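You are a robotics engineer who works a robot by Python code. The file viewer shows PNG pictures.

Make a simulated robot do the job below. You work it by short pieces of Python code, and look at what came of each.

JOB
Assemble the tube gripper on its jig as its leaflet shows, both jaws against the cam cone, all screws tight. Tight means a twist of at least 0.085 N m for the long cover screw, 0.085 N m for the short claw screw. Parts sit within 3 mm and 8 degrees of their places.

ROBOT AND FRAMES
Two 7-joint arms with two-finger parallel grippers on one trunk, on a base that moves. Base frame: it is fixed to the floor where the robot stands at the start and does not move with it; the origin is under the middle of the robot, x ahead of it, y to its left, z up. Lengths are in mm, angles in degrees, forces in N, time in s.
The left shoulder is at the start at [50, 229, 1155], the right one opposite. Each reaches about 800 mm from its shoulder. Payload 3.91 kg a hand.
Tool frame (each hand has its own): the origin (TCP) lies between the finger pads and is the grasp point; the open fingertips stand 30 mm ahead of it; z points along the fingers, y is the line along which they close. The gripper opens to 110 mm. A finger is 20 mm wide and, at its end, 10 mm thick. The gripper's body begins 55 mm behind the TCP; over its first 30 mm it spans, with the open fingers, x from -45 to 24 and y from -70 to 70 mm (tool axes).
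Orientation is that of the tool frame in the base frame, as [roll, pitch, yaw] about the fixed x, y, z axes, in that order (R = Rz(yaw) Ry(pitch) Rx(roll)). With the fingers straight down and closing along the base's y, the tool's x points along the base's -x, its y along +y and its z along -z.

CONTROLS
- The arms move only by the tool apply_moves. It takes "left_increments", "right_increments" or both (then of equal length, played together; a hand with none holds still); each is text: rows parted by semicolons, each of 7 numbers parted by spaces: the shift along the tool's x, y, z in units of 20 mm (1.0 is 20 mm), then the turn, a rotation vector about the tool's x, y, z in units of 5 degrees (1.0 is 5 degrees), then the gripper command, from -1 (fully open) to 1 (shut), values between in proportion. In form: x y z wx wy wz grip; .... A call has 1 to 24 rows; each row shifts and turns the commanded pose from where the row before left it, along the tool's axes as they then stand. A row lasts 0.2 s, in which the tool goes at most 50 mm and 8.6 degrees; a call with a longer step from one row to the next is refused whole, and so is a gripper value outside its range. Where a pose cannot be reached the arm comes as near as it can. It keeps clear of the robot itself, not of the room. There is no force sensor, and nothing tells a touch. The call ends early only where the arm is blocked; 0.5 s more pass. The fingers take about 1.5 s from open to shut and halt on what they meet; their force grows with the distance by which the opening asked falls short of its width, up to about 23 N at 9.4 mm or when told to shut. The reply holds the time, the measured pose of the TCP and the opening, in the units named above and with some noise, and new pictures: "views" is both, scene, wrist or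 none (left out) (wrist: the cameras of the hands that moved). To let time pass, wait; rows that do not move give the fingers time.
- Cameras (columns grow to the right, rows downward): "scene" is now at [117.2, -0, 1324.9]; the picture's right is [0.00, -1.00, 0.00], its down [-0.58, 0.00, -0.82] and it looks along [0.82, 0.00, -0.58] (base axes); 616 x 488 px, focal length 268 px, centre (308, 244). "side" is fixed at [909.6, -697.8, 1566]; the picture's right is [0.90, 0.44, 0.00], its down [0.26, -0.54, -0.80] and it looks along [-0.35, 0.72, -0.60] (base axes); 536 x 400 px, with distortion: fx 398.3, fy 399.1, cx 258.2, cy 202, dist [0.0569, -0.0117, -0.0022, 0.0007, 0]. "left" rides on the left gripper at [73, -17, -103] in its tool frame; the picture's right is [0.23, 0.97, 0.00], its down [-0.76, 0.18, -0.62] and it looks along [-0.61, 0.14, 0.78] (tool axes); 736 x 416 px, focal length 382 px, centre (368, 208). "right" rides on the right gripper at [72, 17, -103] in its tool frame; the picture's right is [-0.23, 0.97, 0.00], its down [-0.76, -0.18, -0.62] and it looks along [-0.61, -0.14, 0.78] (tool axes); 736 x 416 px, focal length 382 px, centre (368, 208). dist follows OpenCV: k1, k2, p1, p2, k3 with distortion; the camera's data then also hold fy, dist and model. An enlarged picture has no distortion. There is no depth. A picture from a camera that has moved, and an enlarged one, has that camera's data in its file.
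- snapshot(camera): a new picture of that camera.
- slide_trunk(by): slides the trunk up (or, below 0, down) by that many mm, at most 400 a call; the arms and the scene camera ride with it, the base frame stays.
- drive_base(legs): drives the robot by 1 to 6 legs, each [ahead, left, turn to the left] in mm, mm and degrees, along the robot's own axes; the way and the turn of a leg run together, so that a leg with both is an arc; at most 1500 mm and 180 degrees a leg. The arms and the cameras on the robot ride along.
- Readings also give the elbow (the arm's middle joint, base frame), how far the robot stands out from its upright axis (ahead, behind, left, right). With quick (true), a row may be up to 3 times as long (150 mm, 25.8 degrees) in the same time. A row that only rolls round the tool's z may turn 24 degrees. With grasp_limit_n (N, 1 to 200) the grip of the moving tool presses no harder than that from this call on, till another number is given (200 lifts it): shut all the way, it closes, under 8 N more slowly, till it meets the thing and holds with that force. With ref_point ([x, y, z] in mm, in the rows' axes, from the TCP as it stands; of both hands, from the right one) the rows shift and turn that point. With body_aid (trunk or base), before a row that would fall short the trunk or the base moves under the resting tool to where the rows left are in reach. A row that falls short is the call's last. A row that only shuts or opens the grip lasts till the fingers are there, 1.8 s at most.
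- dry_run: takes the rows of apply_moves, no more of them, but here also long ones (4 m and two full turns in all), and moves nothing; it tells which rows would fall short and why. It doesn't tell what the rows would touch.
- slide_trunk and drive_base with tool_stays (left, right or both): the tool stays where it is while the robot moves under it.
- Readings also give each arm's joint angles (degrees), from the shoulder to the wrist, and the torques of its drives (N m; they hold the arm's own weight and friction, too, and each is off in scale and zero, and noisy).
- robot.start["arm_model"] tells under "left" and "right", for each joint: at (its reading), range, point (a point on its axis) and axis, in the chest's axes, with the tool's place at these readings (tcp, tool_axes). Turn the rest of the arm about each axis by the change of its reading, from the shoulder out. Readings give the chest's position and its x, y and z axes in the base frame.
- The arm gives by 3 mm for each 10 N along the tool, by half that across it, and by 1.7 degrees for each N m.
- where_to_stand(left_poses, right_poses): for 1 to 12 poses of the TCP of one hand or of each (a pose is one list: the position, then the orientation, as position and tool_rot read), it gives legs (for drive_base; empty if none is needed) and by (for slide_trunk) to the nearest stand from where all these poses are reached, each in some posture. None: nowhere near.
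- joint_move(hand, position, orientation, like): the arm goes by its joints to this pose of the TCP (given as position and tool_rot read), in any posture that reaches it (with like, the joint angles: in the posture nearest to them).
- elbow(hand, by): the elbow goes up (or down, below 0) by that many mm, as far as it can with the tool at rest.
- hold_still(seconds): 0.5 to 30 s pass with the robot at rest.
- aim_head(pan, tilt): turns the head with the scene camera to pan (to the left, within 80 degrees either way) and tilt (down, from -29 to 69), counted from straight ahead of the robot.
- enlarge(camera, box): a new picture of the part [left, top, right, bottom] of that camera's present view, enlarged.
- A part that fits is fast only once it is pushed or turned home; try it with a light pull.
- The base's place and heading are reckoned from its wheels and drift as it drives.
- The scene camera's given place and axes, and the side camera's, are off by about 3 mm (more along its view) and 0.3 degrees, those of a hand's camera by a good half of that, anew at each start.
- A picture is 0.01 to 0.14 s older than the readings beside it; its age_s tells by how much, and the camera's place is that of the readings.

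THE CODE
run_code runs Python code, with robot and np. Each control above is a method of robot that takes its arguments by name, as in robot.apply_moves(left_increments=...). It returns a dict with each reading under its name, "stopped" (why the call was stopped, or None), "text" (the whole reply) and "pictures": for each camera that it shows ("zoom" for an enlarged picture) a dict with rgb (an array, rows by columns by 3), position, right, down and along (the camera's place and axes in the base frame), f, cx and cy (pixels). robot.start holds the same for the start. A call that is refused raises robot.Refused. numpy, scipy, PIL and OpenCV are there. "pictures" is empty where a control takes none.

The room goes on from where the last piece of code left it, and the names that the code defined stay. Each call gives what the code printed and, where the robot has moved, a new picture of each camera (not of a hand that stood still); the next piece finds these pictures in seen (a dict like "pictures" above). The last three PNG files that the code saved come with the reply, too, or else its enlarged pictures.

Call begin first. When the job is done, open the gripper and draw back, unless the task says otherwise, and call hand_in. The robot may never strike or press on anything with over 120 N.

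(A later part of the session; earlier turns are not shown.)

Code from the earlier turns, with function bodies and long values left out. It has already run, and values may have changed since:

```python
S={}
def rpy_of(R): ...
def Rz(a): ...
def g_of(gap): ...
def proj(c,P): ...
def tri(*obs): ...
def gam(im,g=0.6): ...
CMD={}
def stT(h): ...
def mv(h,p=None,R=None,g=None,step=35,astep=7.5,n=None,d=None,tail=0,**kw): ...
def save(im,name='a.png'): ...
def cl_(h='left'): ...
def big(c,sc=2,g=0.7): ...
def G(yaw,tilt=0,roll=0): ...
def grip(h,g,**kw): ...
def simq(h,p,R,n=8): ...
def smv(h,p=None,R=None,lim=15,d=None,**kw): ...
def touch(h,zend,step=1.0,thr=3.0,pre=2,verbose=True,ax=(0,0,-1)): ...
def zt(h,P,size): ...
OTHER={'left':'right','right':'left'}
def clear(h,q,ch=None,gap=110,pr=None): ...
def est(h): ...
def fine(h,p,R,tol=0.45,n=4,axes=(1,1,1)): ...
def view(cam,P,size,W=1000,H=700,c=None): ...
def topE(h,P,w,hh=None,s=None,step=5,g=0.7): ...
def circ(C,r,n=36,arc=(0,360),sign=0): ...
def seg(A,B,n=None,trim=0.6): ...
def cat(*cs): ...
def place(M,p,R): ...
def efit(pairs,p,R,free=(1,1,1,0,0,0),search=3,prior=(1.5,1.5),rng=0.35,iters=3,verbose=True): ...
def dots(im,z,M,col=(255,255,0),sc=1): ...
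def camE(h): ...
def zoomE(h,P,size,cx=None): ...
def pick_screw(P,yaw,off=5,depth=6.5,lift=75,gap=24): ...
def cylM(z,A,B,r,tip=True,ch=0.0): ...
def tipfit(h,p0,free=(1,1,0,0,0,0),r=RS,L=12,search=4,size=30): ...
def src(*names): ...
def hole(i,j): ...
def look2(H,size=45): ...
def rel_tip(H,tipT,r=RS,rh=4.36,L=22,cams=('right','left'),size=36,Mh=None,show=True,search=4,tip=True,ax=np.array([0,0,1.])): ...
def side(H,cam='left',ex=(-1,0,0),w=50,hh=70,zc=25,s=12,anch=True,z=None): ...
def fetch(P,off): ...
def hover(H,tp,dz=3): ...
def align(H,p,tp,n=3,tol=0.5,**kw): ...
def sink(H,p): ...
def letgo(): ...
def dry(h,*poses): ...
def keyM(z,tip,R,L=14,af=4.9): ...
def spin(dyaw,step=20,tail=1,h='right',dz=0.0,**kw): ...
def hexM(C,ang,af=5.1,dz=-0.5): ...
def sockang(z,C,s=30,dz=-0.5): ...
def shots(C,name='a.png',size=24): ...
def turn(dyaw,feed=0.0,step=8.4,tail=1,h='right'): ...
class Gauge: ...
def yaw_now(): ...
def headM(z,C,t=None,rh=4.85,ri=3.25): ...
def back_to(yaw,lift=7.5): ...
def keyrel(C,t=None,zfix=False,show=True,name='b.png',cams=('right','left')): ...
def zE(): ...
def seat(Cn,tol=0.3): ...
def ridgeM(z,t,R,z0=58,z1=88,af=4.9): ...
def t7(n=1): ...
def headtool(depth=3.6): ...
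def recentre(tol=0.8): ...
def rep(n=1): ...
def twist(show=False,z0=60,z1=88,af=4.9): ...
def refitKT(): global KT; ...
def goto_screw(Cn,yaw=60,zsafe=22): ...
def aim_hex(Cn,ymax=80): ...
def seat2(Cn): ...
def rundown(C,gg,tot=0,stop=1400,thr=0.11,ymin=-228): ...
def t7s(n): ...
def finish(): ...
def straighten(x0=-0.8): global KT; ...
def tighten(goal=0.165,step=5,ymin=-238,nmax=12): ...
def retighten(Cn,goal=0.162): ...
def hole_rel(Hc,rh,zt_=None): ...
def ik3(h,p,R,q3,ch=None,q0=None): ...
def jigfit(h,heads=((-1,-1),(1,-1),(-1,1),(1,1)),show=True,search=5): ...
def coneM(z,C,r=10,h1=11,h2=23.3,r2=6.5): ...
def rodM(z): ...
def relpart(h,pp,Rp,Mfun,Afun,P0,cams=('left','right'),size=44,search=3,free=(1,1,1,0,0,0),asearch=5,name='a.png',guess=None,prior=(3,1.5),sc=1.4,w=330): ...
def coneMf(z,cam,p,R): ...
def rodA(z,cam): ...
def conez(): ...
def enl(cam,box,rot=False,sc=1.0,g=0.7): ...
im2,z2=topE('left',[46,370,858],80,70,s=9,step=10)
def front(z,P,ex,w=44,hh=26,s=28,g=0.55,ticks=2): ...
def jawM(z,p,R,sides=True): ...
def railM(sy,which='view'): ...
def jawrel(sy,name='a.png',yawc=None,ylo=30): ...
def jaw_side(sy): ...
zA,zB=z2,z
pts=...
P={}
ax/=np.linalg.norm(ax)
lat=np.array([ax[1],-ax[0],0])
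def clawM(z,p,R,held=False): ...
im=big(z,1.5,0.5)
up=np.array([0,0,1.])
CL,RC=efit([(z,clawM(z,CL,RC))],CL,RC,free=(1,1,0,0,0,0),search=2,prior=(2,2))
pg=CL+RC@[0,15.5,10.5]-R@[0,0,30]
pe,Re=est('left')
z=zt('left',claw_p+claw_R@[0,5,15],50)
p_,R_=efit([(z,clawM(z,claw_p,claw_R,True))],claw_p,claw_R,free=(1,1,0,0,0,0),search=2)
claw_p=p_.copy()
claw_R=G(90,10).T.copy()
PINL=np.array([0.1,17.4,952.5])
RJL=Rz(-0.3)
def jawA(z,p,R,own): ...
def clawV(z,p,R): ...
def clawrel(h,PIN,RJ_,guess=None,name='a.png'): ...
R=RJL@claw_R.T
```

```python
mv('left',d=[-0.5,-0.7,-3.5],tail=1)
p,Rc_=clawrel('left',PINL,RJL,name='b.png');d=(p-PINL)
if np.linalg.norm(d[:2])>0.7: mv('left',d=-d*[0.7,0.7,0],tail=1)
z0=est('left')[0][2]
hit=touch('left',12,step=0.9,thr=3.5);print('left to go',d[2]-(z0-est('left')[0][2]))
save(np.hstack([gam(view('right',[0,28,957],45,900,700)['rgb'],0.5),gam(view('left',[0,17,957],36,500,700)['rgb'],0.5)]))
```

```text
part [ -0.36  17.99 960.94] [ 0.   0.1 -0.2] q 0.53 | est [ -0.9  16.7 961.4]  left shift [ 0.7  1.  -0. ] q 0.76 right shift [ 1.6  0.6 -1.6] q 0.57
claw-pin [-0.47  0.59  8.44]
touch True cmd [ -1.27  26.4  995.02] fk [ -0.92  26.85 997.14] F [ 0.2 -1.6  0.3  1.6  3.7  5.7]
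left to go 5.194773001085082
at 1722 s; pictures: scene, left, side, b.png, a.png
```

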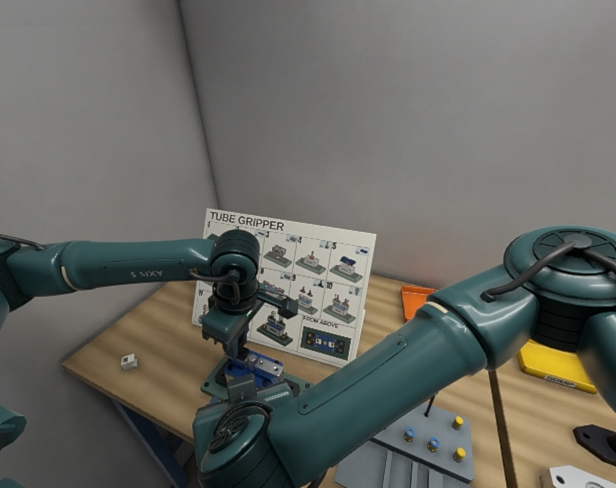

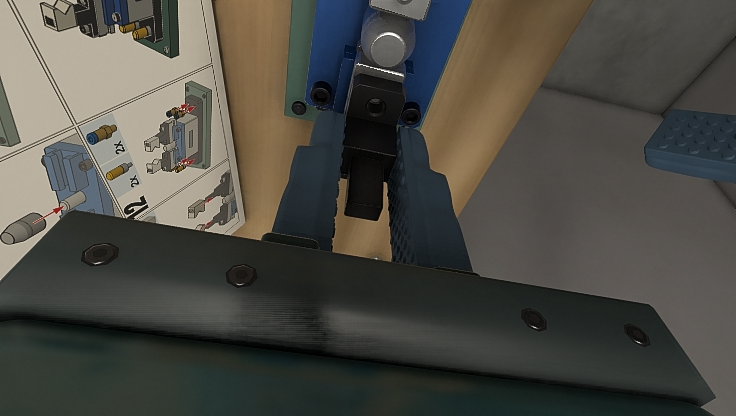

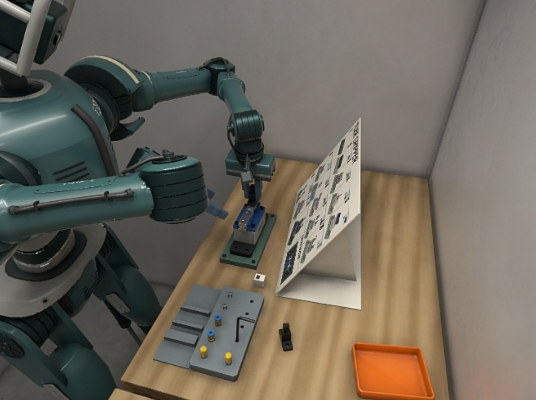

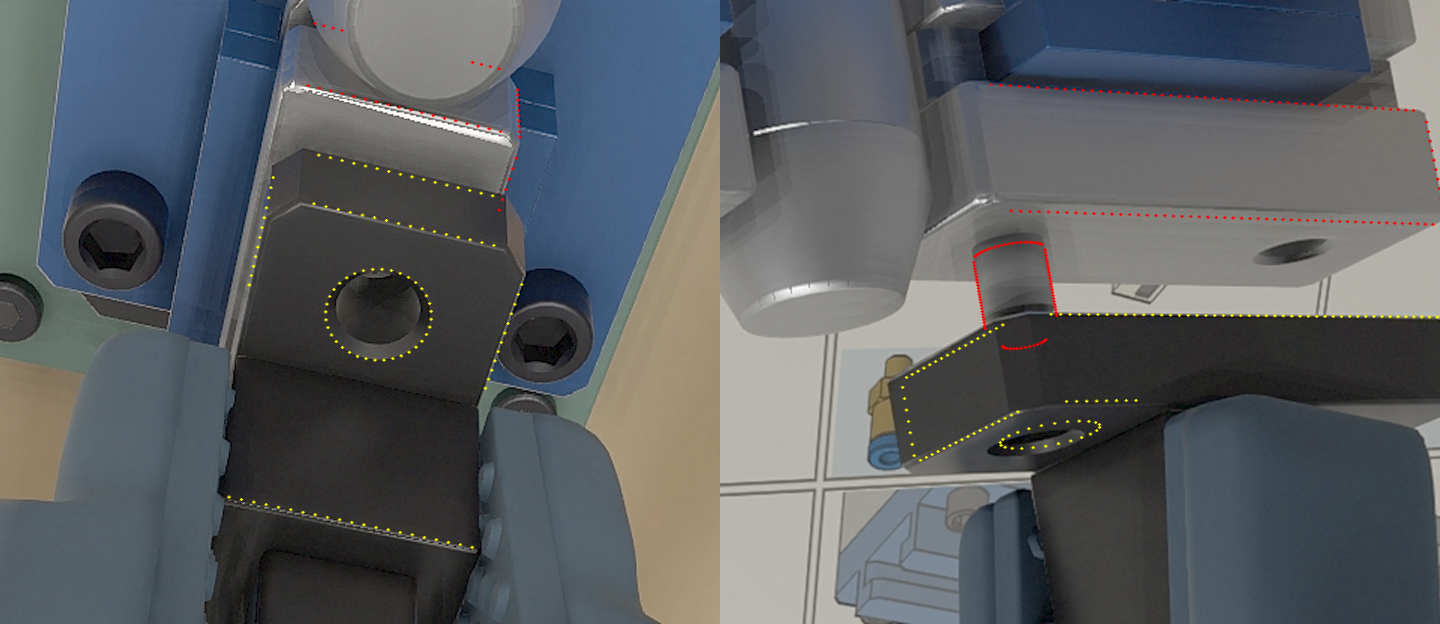

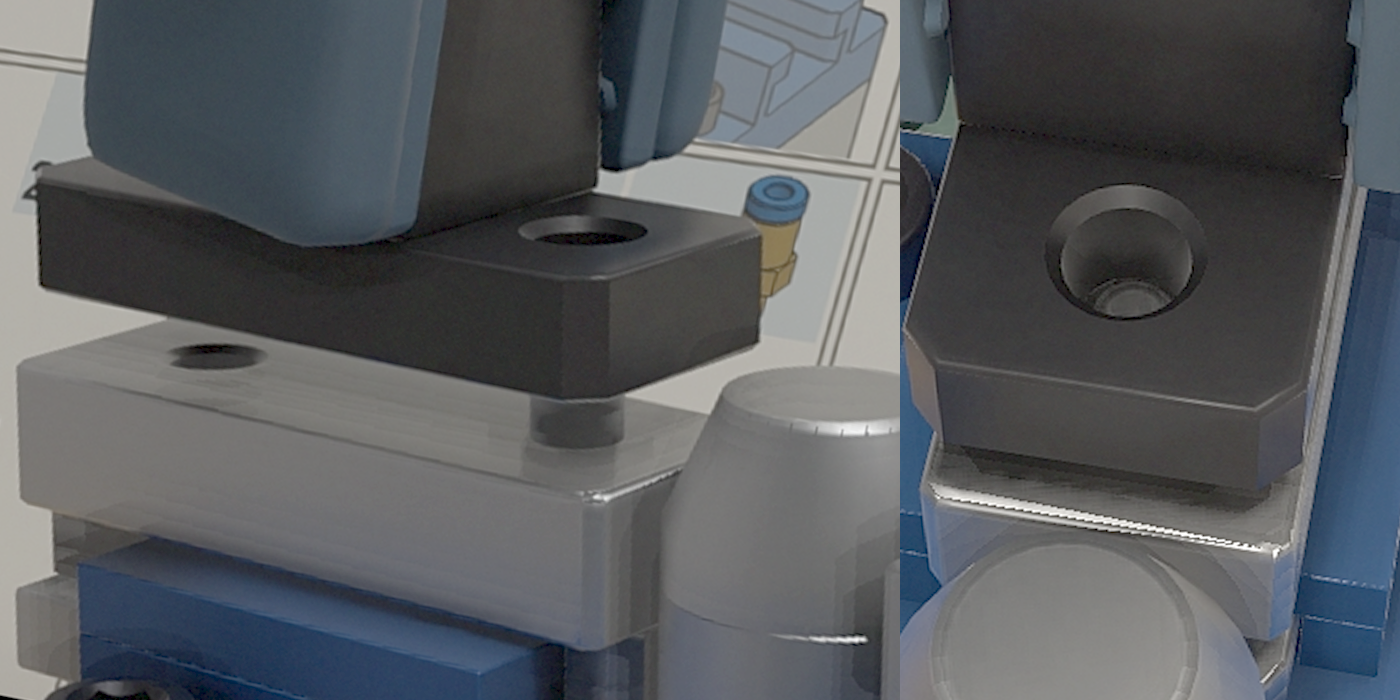

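```python
mv('left',d=[0,0,1.5]);mv('left',d=[0.3,0.9,0],tail=1)
hit=touch('left',10,step=0.9,thr=3.5);print('left to go',d[2]-(z0-est('left')[0][2]))
save(np.hstack([gam(view('right',[0,28,957],45,900,700)['rgb'],0.5),gam(view('left',[0,17,957],36,500,700)['rgb'],0.5)]))
```

```text
touch True cmd [ -0.97  27.3  991.12] fk [ -0.65  27.42 992.12] F [-0.6  1.   1.6  1.1  0.2  5.1]
left to go 0.2965215922641846
at 1725 s; pictures: scene, left, side, a.png
```

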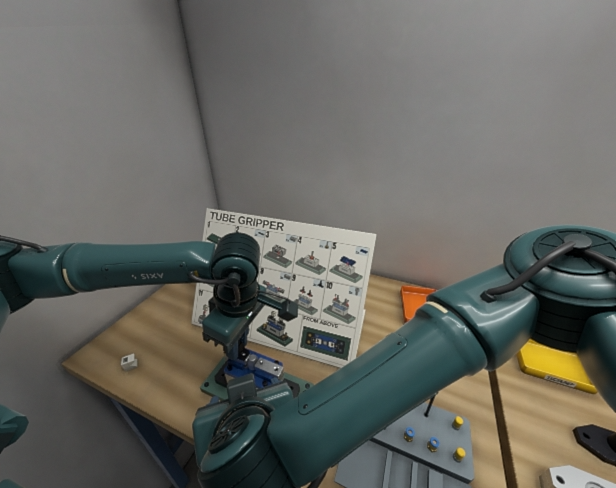

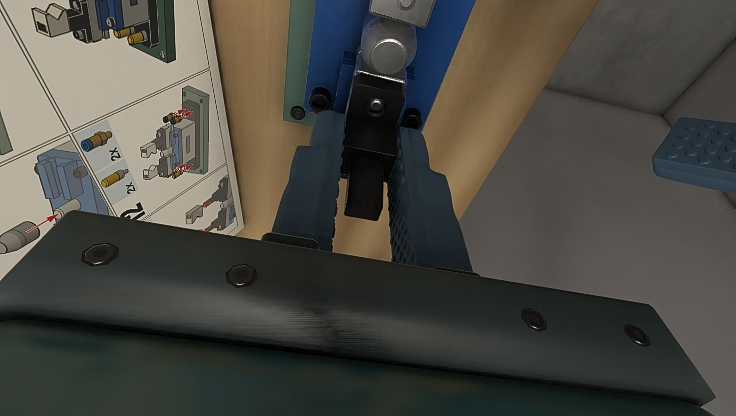

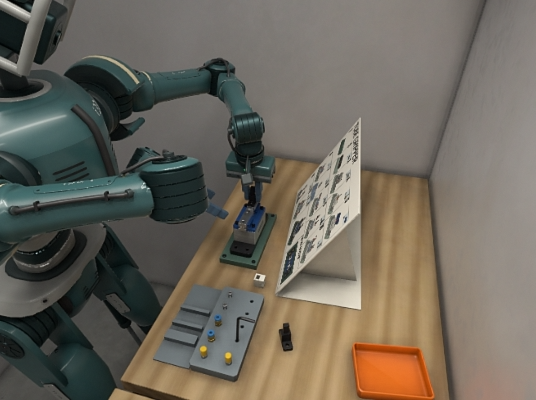

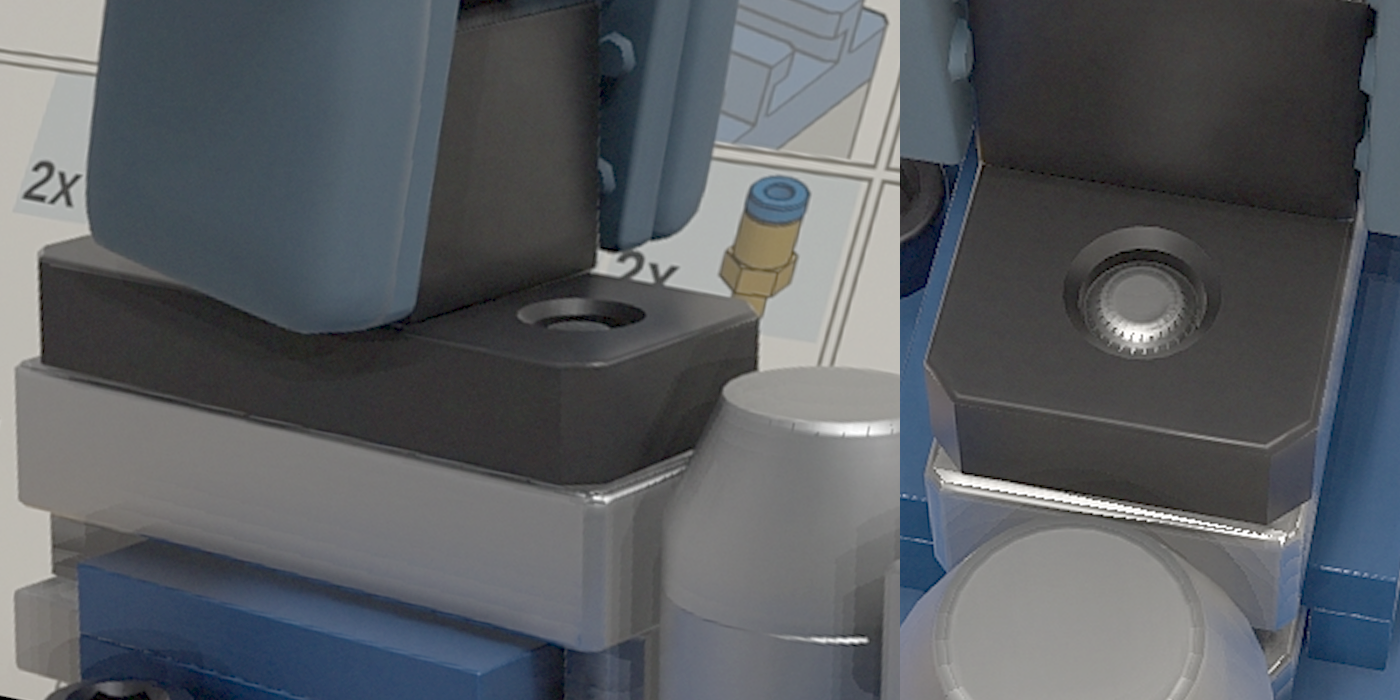

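```python
import time
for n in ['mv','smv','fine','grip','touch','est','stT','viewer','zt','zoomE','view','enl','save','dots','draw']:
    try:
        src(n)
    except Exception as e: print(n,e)
```

```text
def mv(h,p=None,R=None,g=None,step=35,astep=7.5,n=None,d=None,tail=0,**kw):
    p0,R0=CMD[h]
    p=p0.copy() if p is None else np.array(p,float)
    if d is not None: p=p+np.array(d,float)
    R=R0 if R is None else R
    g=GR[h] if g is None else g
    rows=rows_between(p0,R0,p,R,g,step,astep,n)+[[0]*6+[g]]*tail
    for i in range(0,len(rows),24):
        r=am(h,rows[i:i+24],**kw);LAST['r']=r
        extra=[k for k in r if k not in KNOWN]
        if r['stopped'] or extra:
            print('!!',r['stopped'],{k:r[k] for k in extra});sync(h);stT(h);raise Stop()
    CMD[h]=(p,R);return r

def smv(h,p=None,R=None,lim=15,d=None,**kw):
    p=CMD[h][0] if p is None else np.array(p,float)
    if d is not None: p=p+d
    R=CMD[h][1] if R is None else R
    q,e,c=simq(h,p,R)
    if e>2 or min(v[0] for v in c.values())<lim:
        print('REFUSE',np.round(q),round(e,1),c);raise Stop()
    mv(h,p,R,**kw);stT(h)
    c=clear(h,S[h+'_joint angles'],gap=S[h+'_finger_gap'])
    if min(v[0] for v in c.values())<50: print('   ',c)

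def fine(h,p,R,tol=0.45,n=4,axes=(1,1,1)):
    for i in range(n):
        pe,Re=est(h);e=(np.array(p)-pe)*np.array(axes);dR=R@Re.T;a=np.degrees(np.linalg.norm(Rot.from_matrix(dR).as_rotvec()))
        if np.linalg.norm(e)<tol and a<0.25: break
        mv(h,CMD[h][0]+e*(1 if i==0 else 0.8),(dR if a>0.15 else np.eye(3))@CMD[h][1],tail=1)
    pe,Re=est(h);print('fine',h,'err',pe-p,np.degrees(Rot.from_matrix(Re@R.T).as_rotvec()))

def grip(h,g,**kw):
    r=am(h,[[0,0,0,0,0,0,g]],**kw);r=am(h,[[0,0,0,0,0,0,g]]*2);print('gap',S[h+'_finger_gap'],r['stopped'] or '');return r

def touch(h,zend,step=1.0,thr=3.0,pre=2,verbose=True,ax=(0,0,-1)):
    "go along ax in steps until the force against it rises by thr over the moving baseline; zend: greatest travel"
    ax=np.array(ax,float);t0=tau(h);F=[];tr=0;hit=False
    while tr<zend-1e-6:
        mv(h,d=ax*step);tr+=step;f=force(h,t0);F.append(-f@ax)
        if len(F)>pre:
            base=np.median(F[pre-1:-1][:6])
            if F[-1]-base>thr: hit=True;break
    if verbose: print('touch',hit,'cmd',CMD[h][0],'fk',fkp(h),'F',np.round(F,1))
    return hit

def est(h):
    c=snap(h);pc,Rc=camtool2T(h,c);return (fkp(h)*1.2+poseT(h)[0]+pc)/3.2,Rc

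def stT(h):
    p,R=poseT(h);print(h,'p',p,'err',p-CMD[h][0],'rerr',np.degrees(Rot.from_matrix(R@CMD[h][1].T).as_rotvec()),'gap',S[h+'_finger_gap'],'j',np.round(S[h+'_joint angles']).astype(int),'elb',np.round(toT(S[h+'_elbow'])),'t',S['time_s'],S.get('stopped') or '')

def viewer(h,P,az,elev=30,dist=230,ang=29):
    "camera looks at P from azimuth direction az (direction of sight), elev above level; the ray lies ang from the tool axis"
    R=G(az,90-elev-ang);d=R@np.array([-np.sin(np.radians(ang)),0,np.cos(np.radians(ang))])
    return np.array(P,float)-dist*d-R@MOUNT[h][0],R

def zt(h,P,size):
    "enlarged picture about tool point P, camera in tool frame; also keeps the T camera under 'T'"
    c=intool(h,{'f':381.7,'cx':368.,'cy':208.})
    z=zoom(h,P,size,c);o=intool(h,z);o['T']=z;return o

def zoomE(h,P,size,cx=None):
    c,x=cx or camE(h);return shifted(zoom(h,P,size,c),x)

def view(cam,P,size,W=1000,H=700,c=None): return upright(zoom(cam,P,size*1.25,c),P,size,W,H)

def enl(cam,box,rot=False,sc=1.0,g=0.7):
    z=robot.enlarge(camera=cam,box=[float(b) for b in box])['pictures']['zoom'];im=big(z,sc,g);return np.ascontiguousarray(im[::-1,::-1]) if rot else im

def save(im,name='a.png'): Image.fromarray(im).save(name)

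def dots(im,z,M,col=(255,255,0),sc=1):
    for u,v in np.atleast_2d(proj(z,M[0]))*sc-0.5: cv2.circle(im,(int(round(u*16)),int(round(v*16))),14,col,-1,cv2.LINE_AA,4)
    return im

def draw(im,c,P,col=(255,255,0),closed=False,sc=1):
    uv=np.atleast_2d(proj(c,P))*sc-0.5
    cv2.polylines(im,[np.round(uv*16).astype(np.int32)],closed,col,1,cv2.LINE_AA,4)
at 1725 s; pictures: none, as the robot has not moved
```

```python
h='left'
mv(h,d=[0,0,0.8]);grip(h,g_of(34));stT(h)
mv(h,d=[0,0,25],step=10);mv(h,d=[0,0,35],step=20);stT(h)
a=view('right',[0,28,972],90,900,800);b=view('left',[0,28,972],90,900,800)
save(np.hstack([a,b]))
```

```text
gap 34.4 
left p [  0.77  25.7  992.7 ] err [ 1.74 -1.61  0.78] rerr [0.   0.   0.05] gap 34.4 j [  80   58  -86  124 -102   98  -29] elb [-162.  247. 1186.] t 1726.7 
left p [   0.74   25.5  1051.7 ] err [ 1.71 -1.8  -0.22] rerr [-0.   -0.1   0.03] gap 34.4 j [ 87  57 -83 124 -94 104 -29] elb [-160.  246. 1213.] t 1728.5 
Traceback (most recent call last):
  File "code205", line 6, in <module>
    save(np.hstack([a,b]))
    ~~~~^^^^^^^^^^^^^^^^^^
  File "code17", line 56, in save
    def save(im,name='a.png'): Image.fromarray(im).save(name)
                               ~~~~~~~~~~~~~~~^^^^
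TypeError: Cannot handle this data type: (1, 1), |O
at 1729 s; pictures: scene, left, side, 5146_zoom.png, 5148_zoom.png
```

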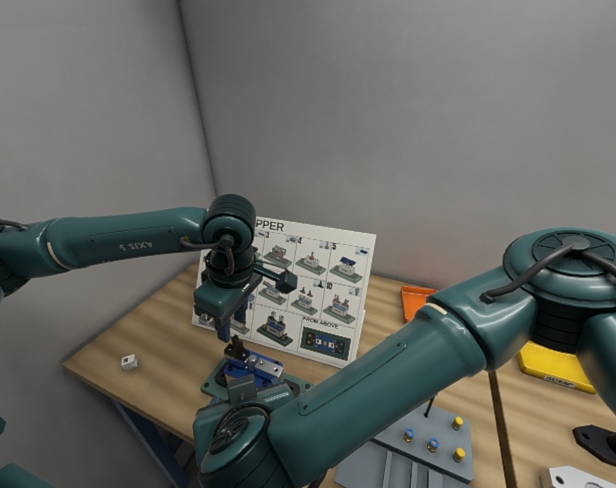

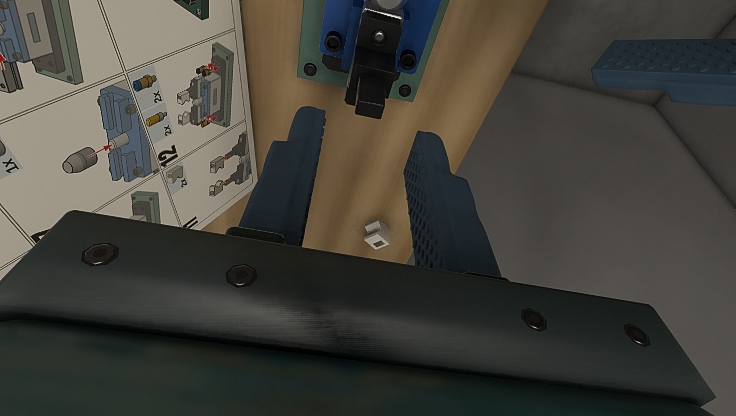

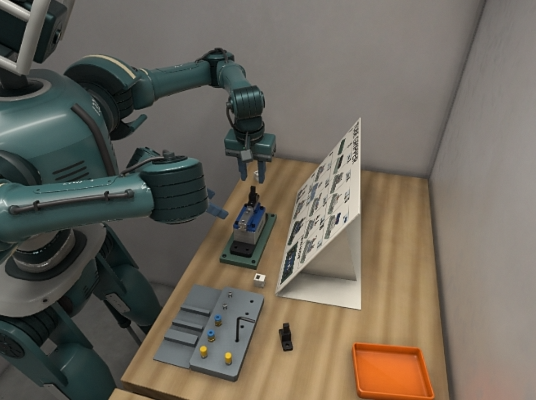

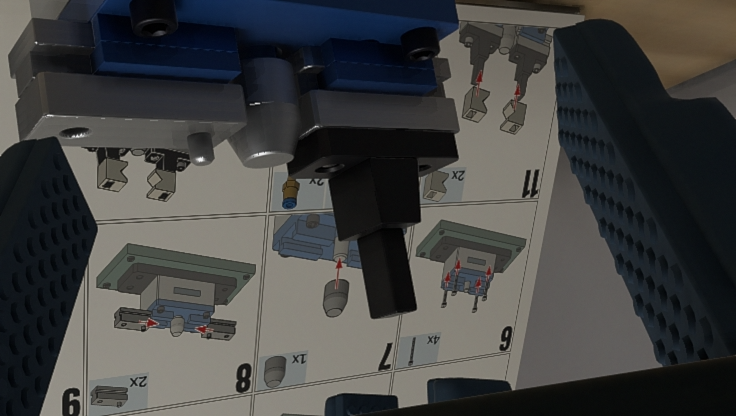

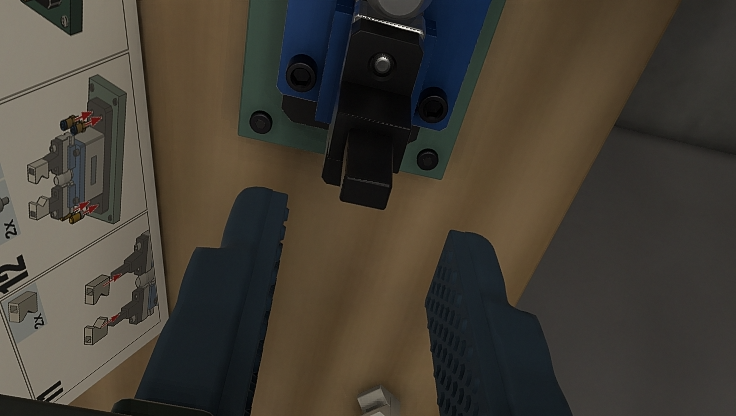

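```python
print(rpy_of(CMD['right'][1]))
smv('right',[-90,-110,1030],CMD['right'][1],step=25)
smv('right',[-50,-200,1060],G(25,35),step=30)
for yaw in (0,-45,-90):
    for tilt in (0,10):
        q,e,c=simq('right',[150,-290,1040],G(yaw,tilt));print(yaw,tilt,np.round(q),round(e,1),c)
save(big(view('scene',[160,-277,865],90,900,700),1,0.7))
```

```text
[-180.   45. -138.]
!! None {'right hand out of reach, approached as far as the arm can': "row 1 (row 1: the arm would meet the robot's body; short by 13.0 mm and 0.0 degrees)"}
right p [ -84.68  -60.03 1002.  ] err [0. 0. 0.] rerr [0. 0. 0.] gap 80.3 j [  97  -14 -109  118 -140   78  -71] elb [   7. -352. 1248.] t 1729.2 
Traceback (most recent call last):
  File "code207", line 3, in <module>
    smv('right',[-90,-110,1030],CMD['right'][1],step=25)
    ~~~^^^^^^^^^^^^^^^^^^^^^^^^^^^^^^^^^^^^^^^^^^^^^^^^^
  File "code45", line 16, in smv
    mv(h,p,R,**kw);stT(h)
    ~~^^^^^^^^^^^^
  File "code17", line 26, in mv
    print('!!',r['stopped'],{k:r[k] for k in extra});sync(h);stT(h);raise Stop()
                                                                    ^^^^^^^^^^^^
Stop
at 1729 s; pictures: scene, right, side
```

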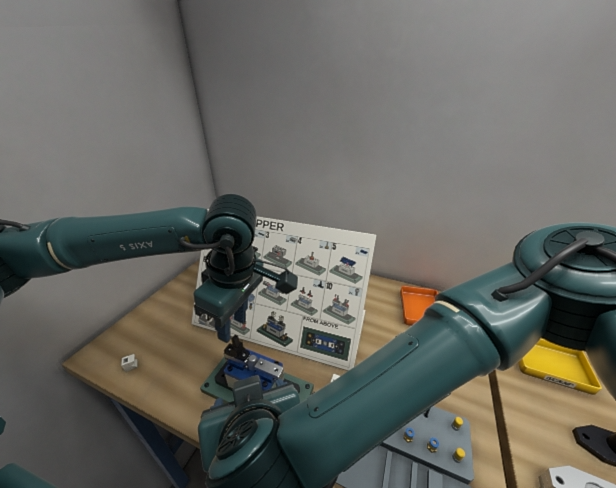

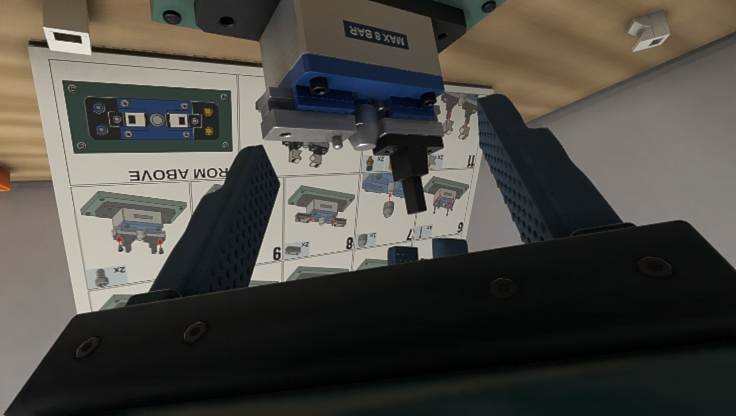

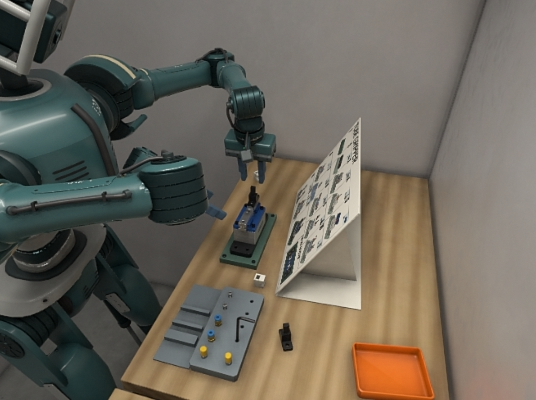

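```python
r=dry('right',([-50,-200,1050],G(25,35)),([20,-330,1050],G(0,0)))
if 'short' not in r['text'] or True:
    pass
```

```text
every row is in reach
at 1729 s; pictures: scene, side
```

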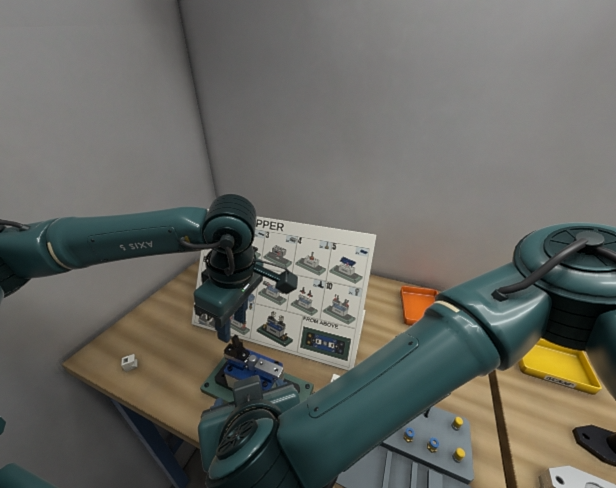

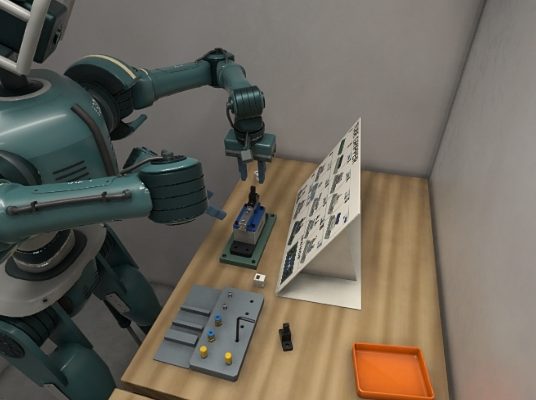

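```python
smv('right',[-50,-200,1050],G(25,35),step=30)
smv('right',[20,-330,1050],G(0,0),step=30)
for yaw in (45,0,-45,-90,-135,-180):
    for tilt in (0,10):
        q,e,c=simq('right',[150,-290,1040],G(yaw,tilt));print(yaw,tilt,np.round(q),round(e,1),c)
a=big(view('side',[160,-277,865],100,700,600),1,0.7);b=big(view('scene',[160,-277,865],100,700,600),1,0.7)
save(np.hstack([a,b]))
```

```text
right p [ -50.65 -200.43 1048.7 ] err [-0.65 -0.43 -1.3 ] rerr [ 0.15 -0.7   0.33] gap 80.3 j [ 104    9 -102  136 -122   86  -68] elb [  24. -478. 1286.] t 1730.8 
right p [  21.84 -327.62 1050.  ] err [1.84 2.38 0.  ] rerr [ 0.5  -0.3  -0.15] gap 80.3 j [100  38 -97 121 -84  84 -93] elb [ -11. -627. 1263.] t 1732.3 
45 0 [  96.   24.  -97.   87.  -84.   86. -157.] 0.0 {'leaf': (107, 'back'), 'wallL': (670, 'back'), 'wallB': (260, 'back'), 'other': (167, 'body/cam')}
45 10 [  96.   30.  -96.   96.  -90.   77. -154.] 0.0 {'leaf': (105, 'fing'), 'wallL': (678, 'back'), 'wallB': (268, 'back'), 'other': (169, 'body/cam')}
0 0 [  97.   24.  -98.   87.  -83.   85. -112.] 0.0 {'leaf': (81, 'fing'), 'wallL': (670, 'fing'), 'wallB': (271, 'back'), 'other': (163, 'cam/cam')}
0 10 [  98.   26. -100.   96.  -93.   81. -105.] 0.0 {'leaf': (80, 'fing'), 'wallL': (670, 'fing'), 'wallB': (283, 'back'), 'other': (159, 'cam/cam')}
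-45 0 [ 98.  24. -99.  87. -82.  84. -68.] 0.0 {'leaf': (84, 'fing'), 'wallL': (636, 'cam'), 'wallB': (260, 'back'), 'other': (127, 'cam/cam')}
-45 10 [ 100.   21. -102.   90.  -90.   87.  -61.] 0.0 {'leaf': (86, 'fing'), 'wallL': (624, 'cam'), 'wallB': (268, 'back'), 'other': (111, 'cam/cam')}
-90 0 [  99.   24. -101.   87.  -81.   83.  -23.] 0.0 {'leaf': (86, 'cam'), 'wallL': (625, 'cam'), 'wallB': (260, 'fing'), 'other': (121, 'cam/cam')}
-90 10 [ 100.   18. -103.   83.  -83.   90.  -21.] 0.0 {'leaf': (72, 'cam'), 'wallL': (607, 'cam'), 'wallB': (260, 'fing'), 'other': (108, 'cam/cam')}
-135 0 [ 101.   23. -103.   87.  -80.   82.   22.] 0.0 {'leaf': (78, 'cam'), 'wallL': (639, 'cam'), 'wallB': (226, 'cam'), 'other': (121, 'cam/cam')}
-135 10 [ 101.   17. -105.   78.  -74.   90.   18.] 0.0 {'leaf': (56, 'cam'), 'wallL': (626, 'cam'), 'wallB': (214, 'cam'), 'other': (111, 'cam/cam')}
-180 0 [ 102.   23. -105.   87.  -78.   80.   67.] 0.0 {'leaf': (81, 'fing'), 'wallL': (645, 'cam'), 'wallB': (215, 'cam'), 'other': (122, 'cam/cam')}
-180 10 [ 103.   20. -109.   78.  -66.   84.   59.] 0.0 {'leaf': (83, 'fing'), 'wallL': (636, 'cam'), 'wallB': (197, 'cam'), 'other': (114, 'cam/cam')}
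at 1732 s; pictures: scene, right, side, a.png
```

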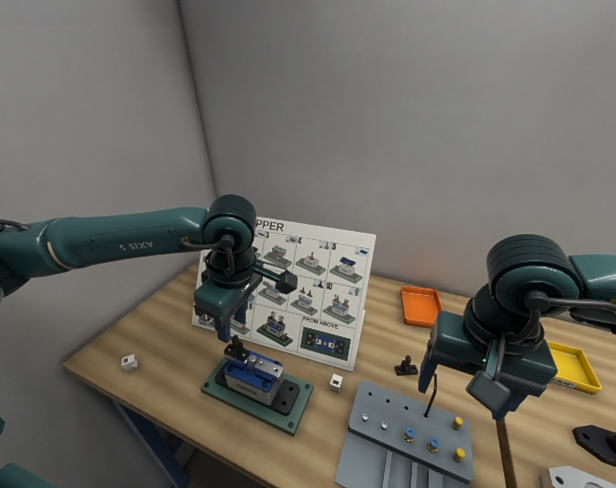

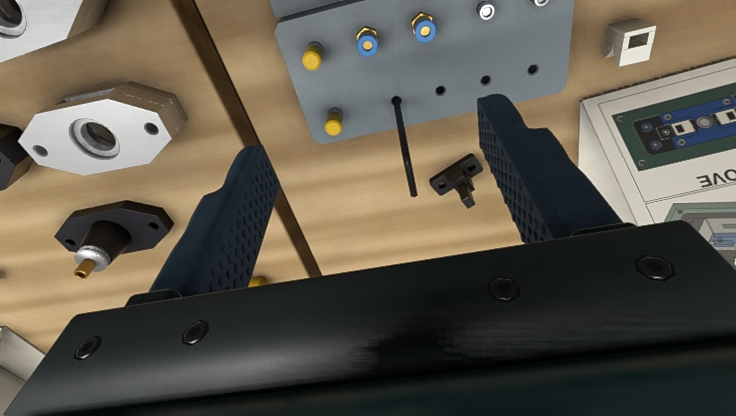

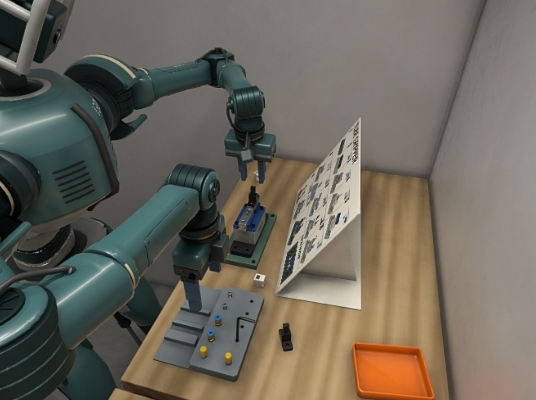

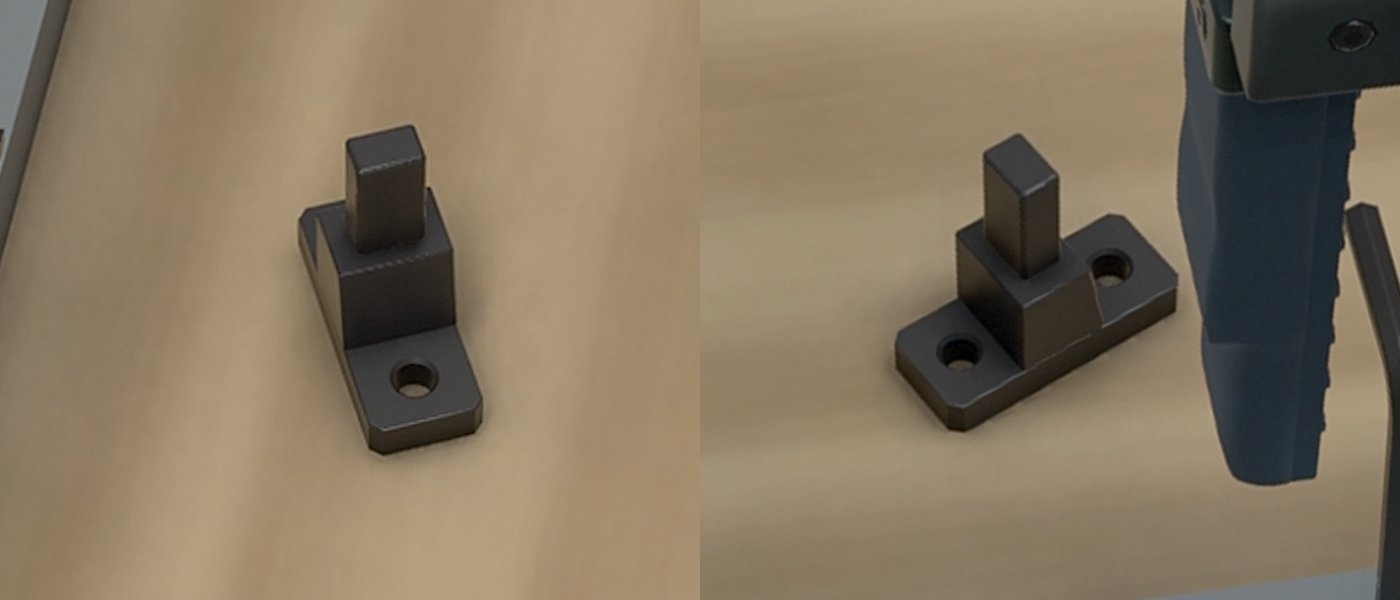

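```python
h='right'
grip(h,g_of(40))
smv(h,[150,-285,1030],G(-65,5),step=30)
smv(h,[160,-275,1000],G(-65,10),step=20)
im,z=topE(h,[160,-277,857],80,s=12)
save(im)
print(clear(h,S[h+'_joint angles'],gap=40))
```

```text
gap 40.0 
right p [ 150.56 -282.41 1028.4 ] err [ 0.56  2.59 -1.6 ] rerr [ 0.17 -0.14 -0.23] gap 40.0 j [  98   21 -101   86  -86   86  -45] elb [  20. -539. 1257.] t 1736.2 
right p [ 158.87 -273.5   996.7 ] err [-1.13  1.5  -3.3 ] rerr [ 0.17 -0.36  0.32] gap 40.0 j [  97   16 -106   82  -89   84  -44] elb [  29. -512. 1248.] t 1737.0 
{'leaf': (64, 'body'), 'wallL': (592, 'cam'), 'wallB': (254, 'body'), 'other': (120, 'cam/cam')}
at 1737 s; pictures: scene, right, side, a.png
```

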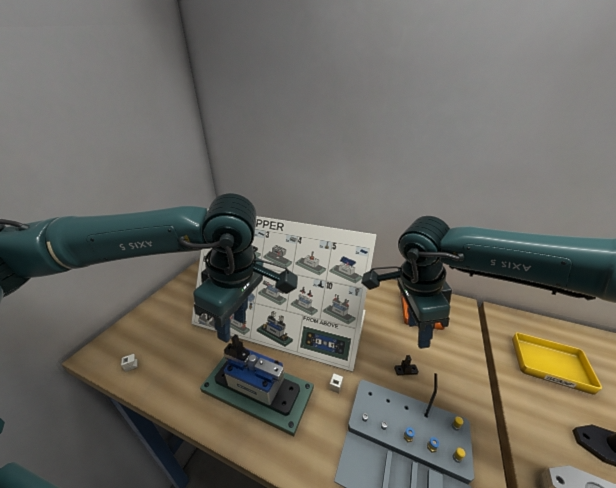

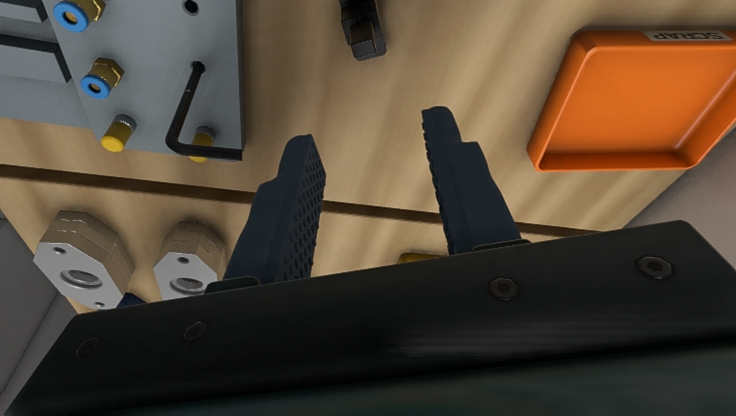

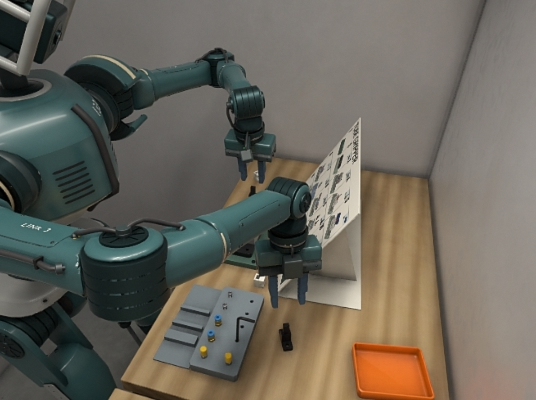

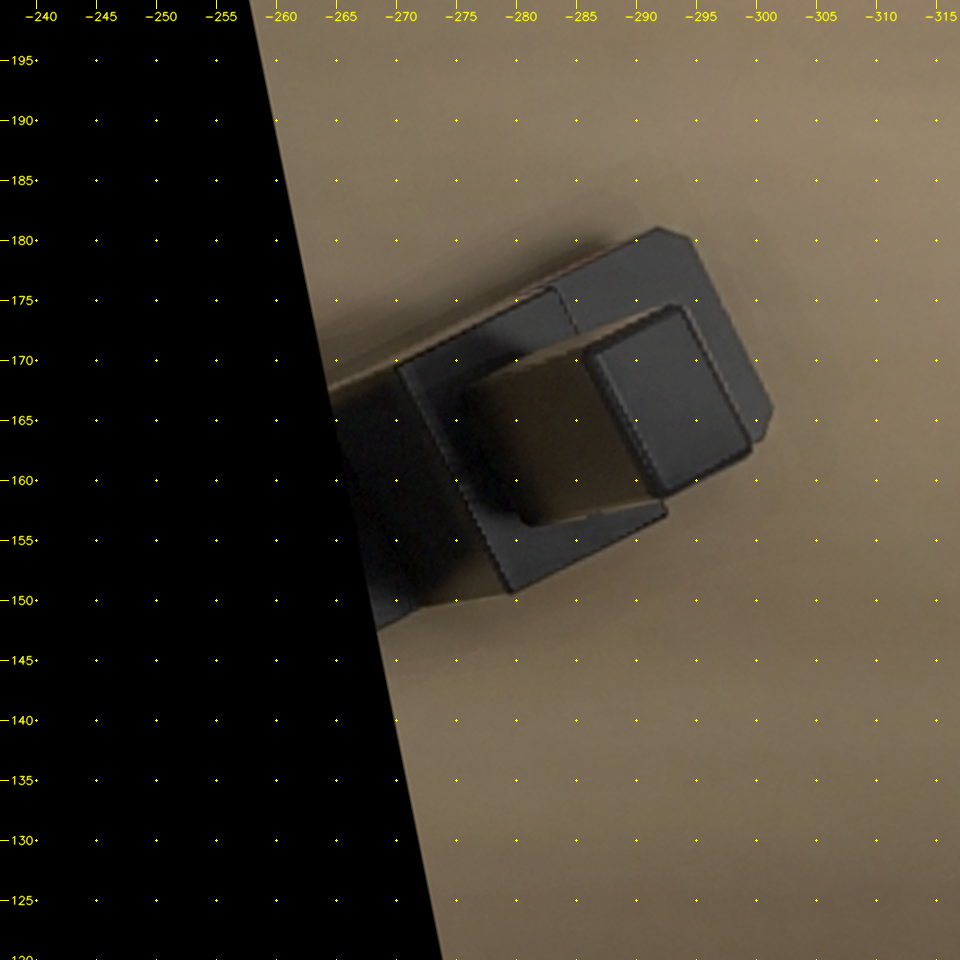

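```python
h='right'
RC=Rz(-152.4);CL=np.array([154.6,-263.4,850.]);R=G(-62.4,10)
grip(h,g_of(36))
pg=CL+RC@[0,15.5,14]-R@[0,0,30]
smv(h,pg+[0,0,50],R,step=15)
z=zoomE(h,CL+RC@[0,10,15],70)
CL,RC=efit([(z,clawM(z,CL,RC))],CL,RC,free=(1,1,0,0,0,1),search=3,prior=(3,3))
im=big(z,1.6,0.55);dots(im,z,place(clawM(z,CL,RC),CL,RC),sc=1.6);save(im)
save(big(view('scene',[110,-300,950],160,900,700),1,0.7),'b.png')
print(clear(h,S[h+'_joint angles'],gap=40))
```

```text
gap 36.4 
right p [ 160.5  -271.54  942.3 ] err [ 1.13  0.98 -1.24] rerr [ 0.   -0.22 -0.02] gap 36.4 j [  91   14 -109   80  -93   79  -46] elb [  27. -505. 1221.] t 1739.3 
efit [ 155.97 -263.12  850.  ] [   0.      0.   -154.17] q 0.40
{'leaf': (51, 'body'), 'wallL': (591, 'cam'), 'wallB': (255, 'body'), 'other': (143, 'cam/cam')}
at 1739 s; pictures: scene, right, side, a.png, b.png
```

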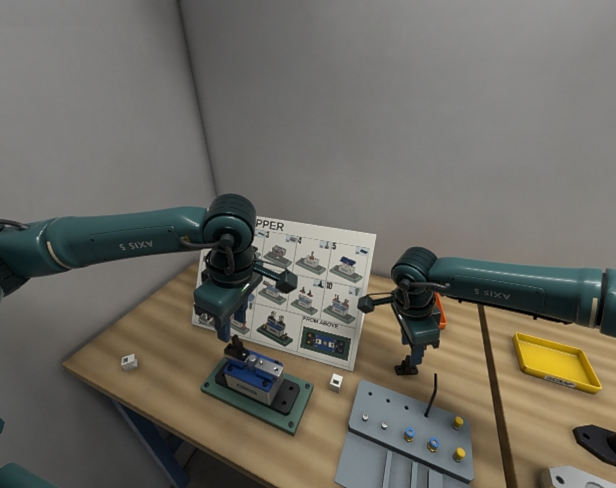

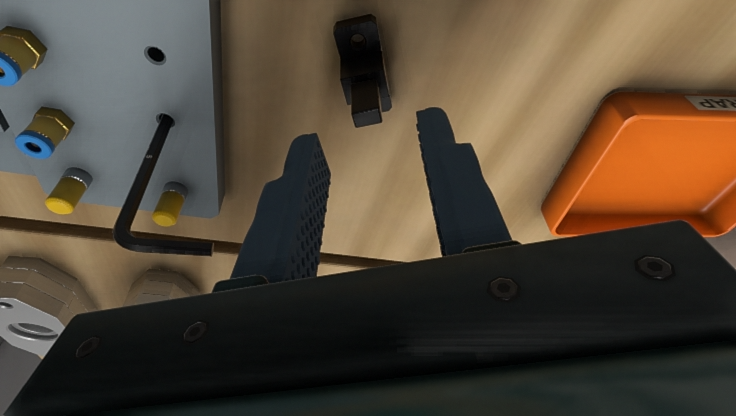

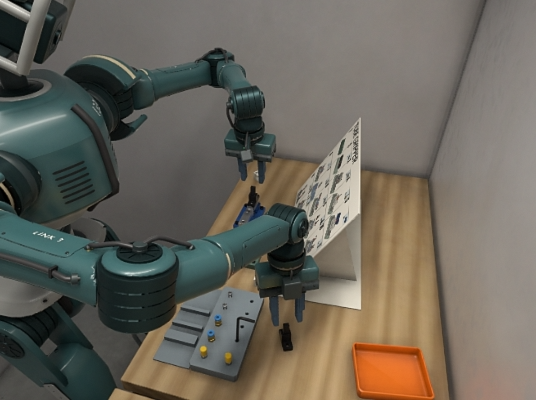

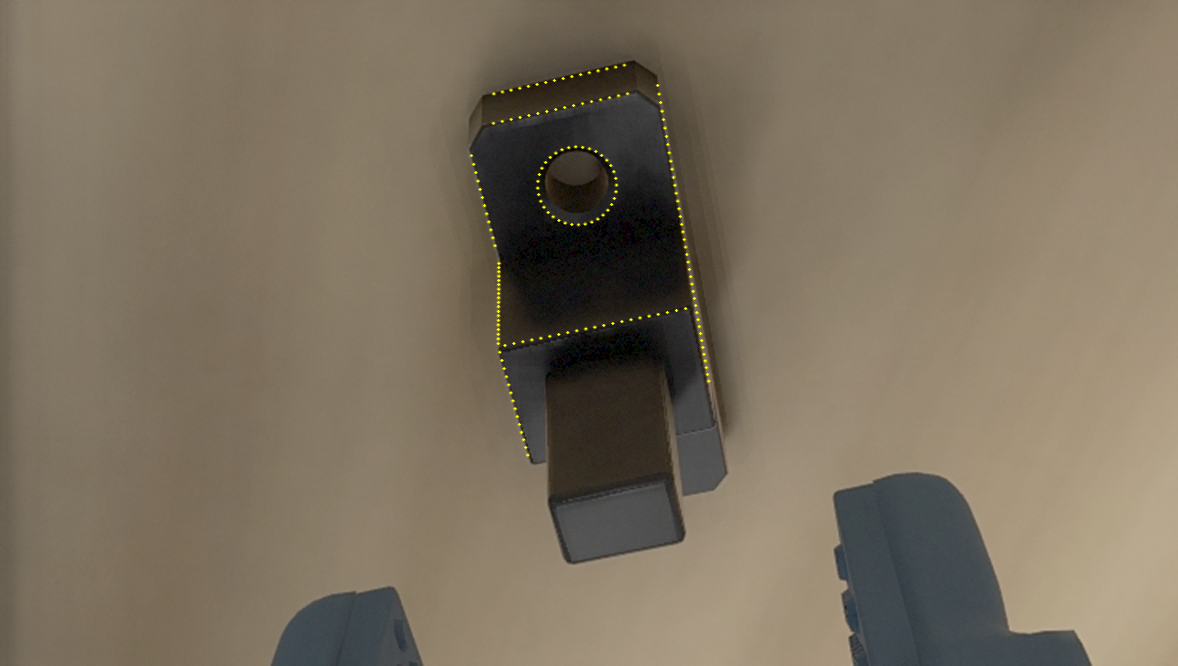

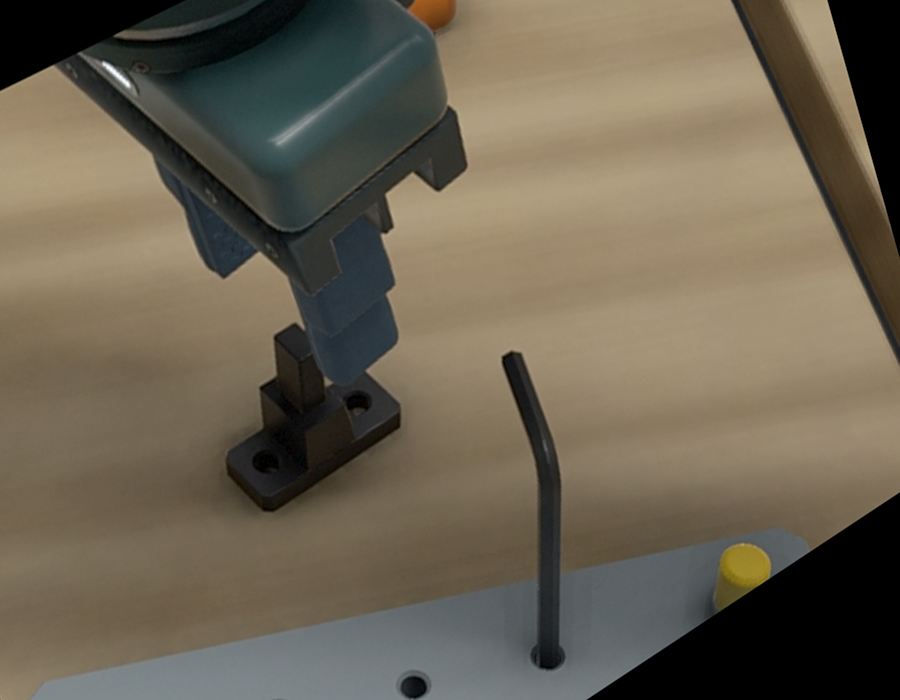

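```python
h='right'
vs=view('scene',[110,-300,950],160,900,700)
cr=camE(h)[0]
Kt,e=tri((vs,(512,355)),(cr,(213,248)));print(Kt,e)
Kb,e=tri((vs,(548,462)),(cr,(122,238)));print(Kb,e)
R=G(-154.17+90,10)
for dz in (14,16):
    pg=CL+RC@[0,15.5,dz]-R@[0,0,30]
    print(dz,pg,(Kt-pg)@R,(Kb-pg)@R)
```

```text
[ 109.85 -314.58  943.4 ] [0.44, 0.44]
[  78.53 -314.73  943.12] [0.3, 0.3]
14 [ 160.45 -272.38  893.54] [-24.35 -63.94 -46.33] [-11.   -92.19 -48.41]
16 [ 160.45 -272.38  895.54] [-24.   -63.94 -44.36] [-10.65 -92.19 -46.44]
at 1739 s; pictures: 5179_zoom.png
```

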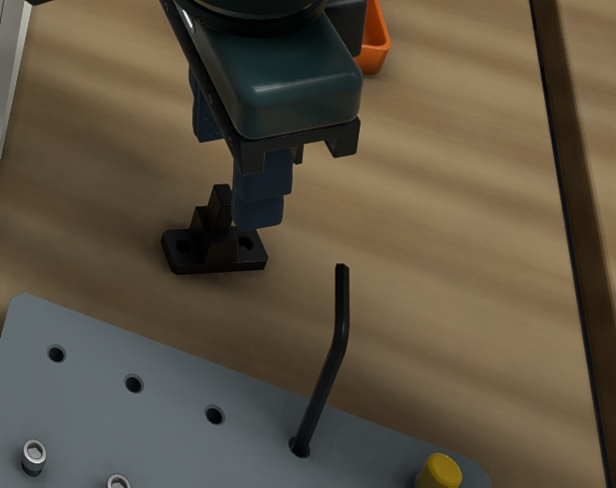

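```python
h='right'
R=G(-154.17+90,10);pg=CL+RC@[0,15.5,15]-R@[0,0,30]
fine(h,pg+[0,0,44],R,tol=0.6,n=2)
mv(h,d=[0,0,-30],step=10,tail=1)
e=pg+[0,0,6]-est(h)[0];mv(h,d=e,step=5,tail=1);print(est(h)[0]-pg)
z=zoomE(h,CL+RC@[0,10,15],70)
CL2,RC2=efit([(z,clawM(z,CL,RC))],CL,RC,free=(1,1,0,0,0,1),search=3,prior=(3,3))
im=big(z,1.4,0.55);dots(im,z,place(clawM(z,CL2,RC2),CL2,RC2),sc=1.4);save(im)
save(np.hstack([big(view('scene',[110,-310,945],70,700,600),1,0.7),big(view('side',[110,-310,945],70,700,600),1,0.7)]),'b.png')
```

```text
fine right err [-0.06  0.23 -0.22] [-0.27  0.33 -0.14]
[-0.12 -0.03  5.97]
efit [ 155.69 -263.14  850.  ] [   0.      0.   -153.24] q 0.41
at 1742 s; pictures: scene, right, side, a.png, b.png
```

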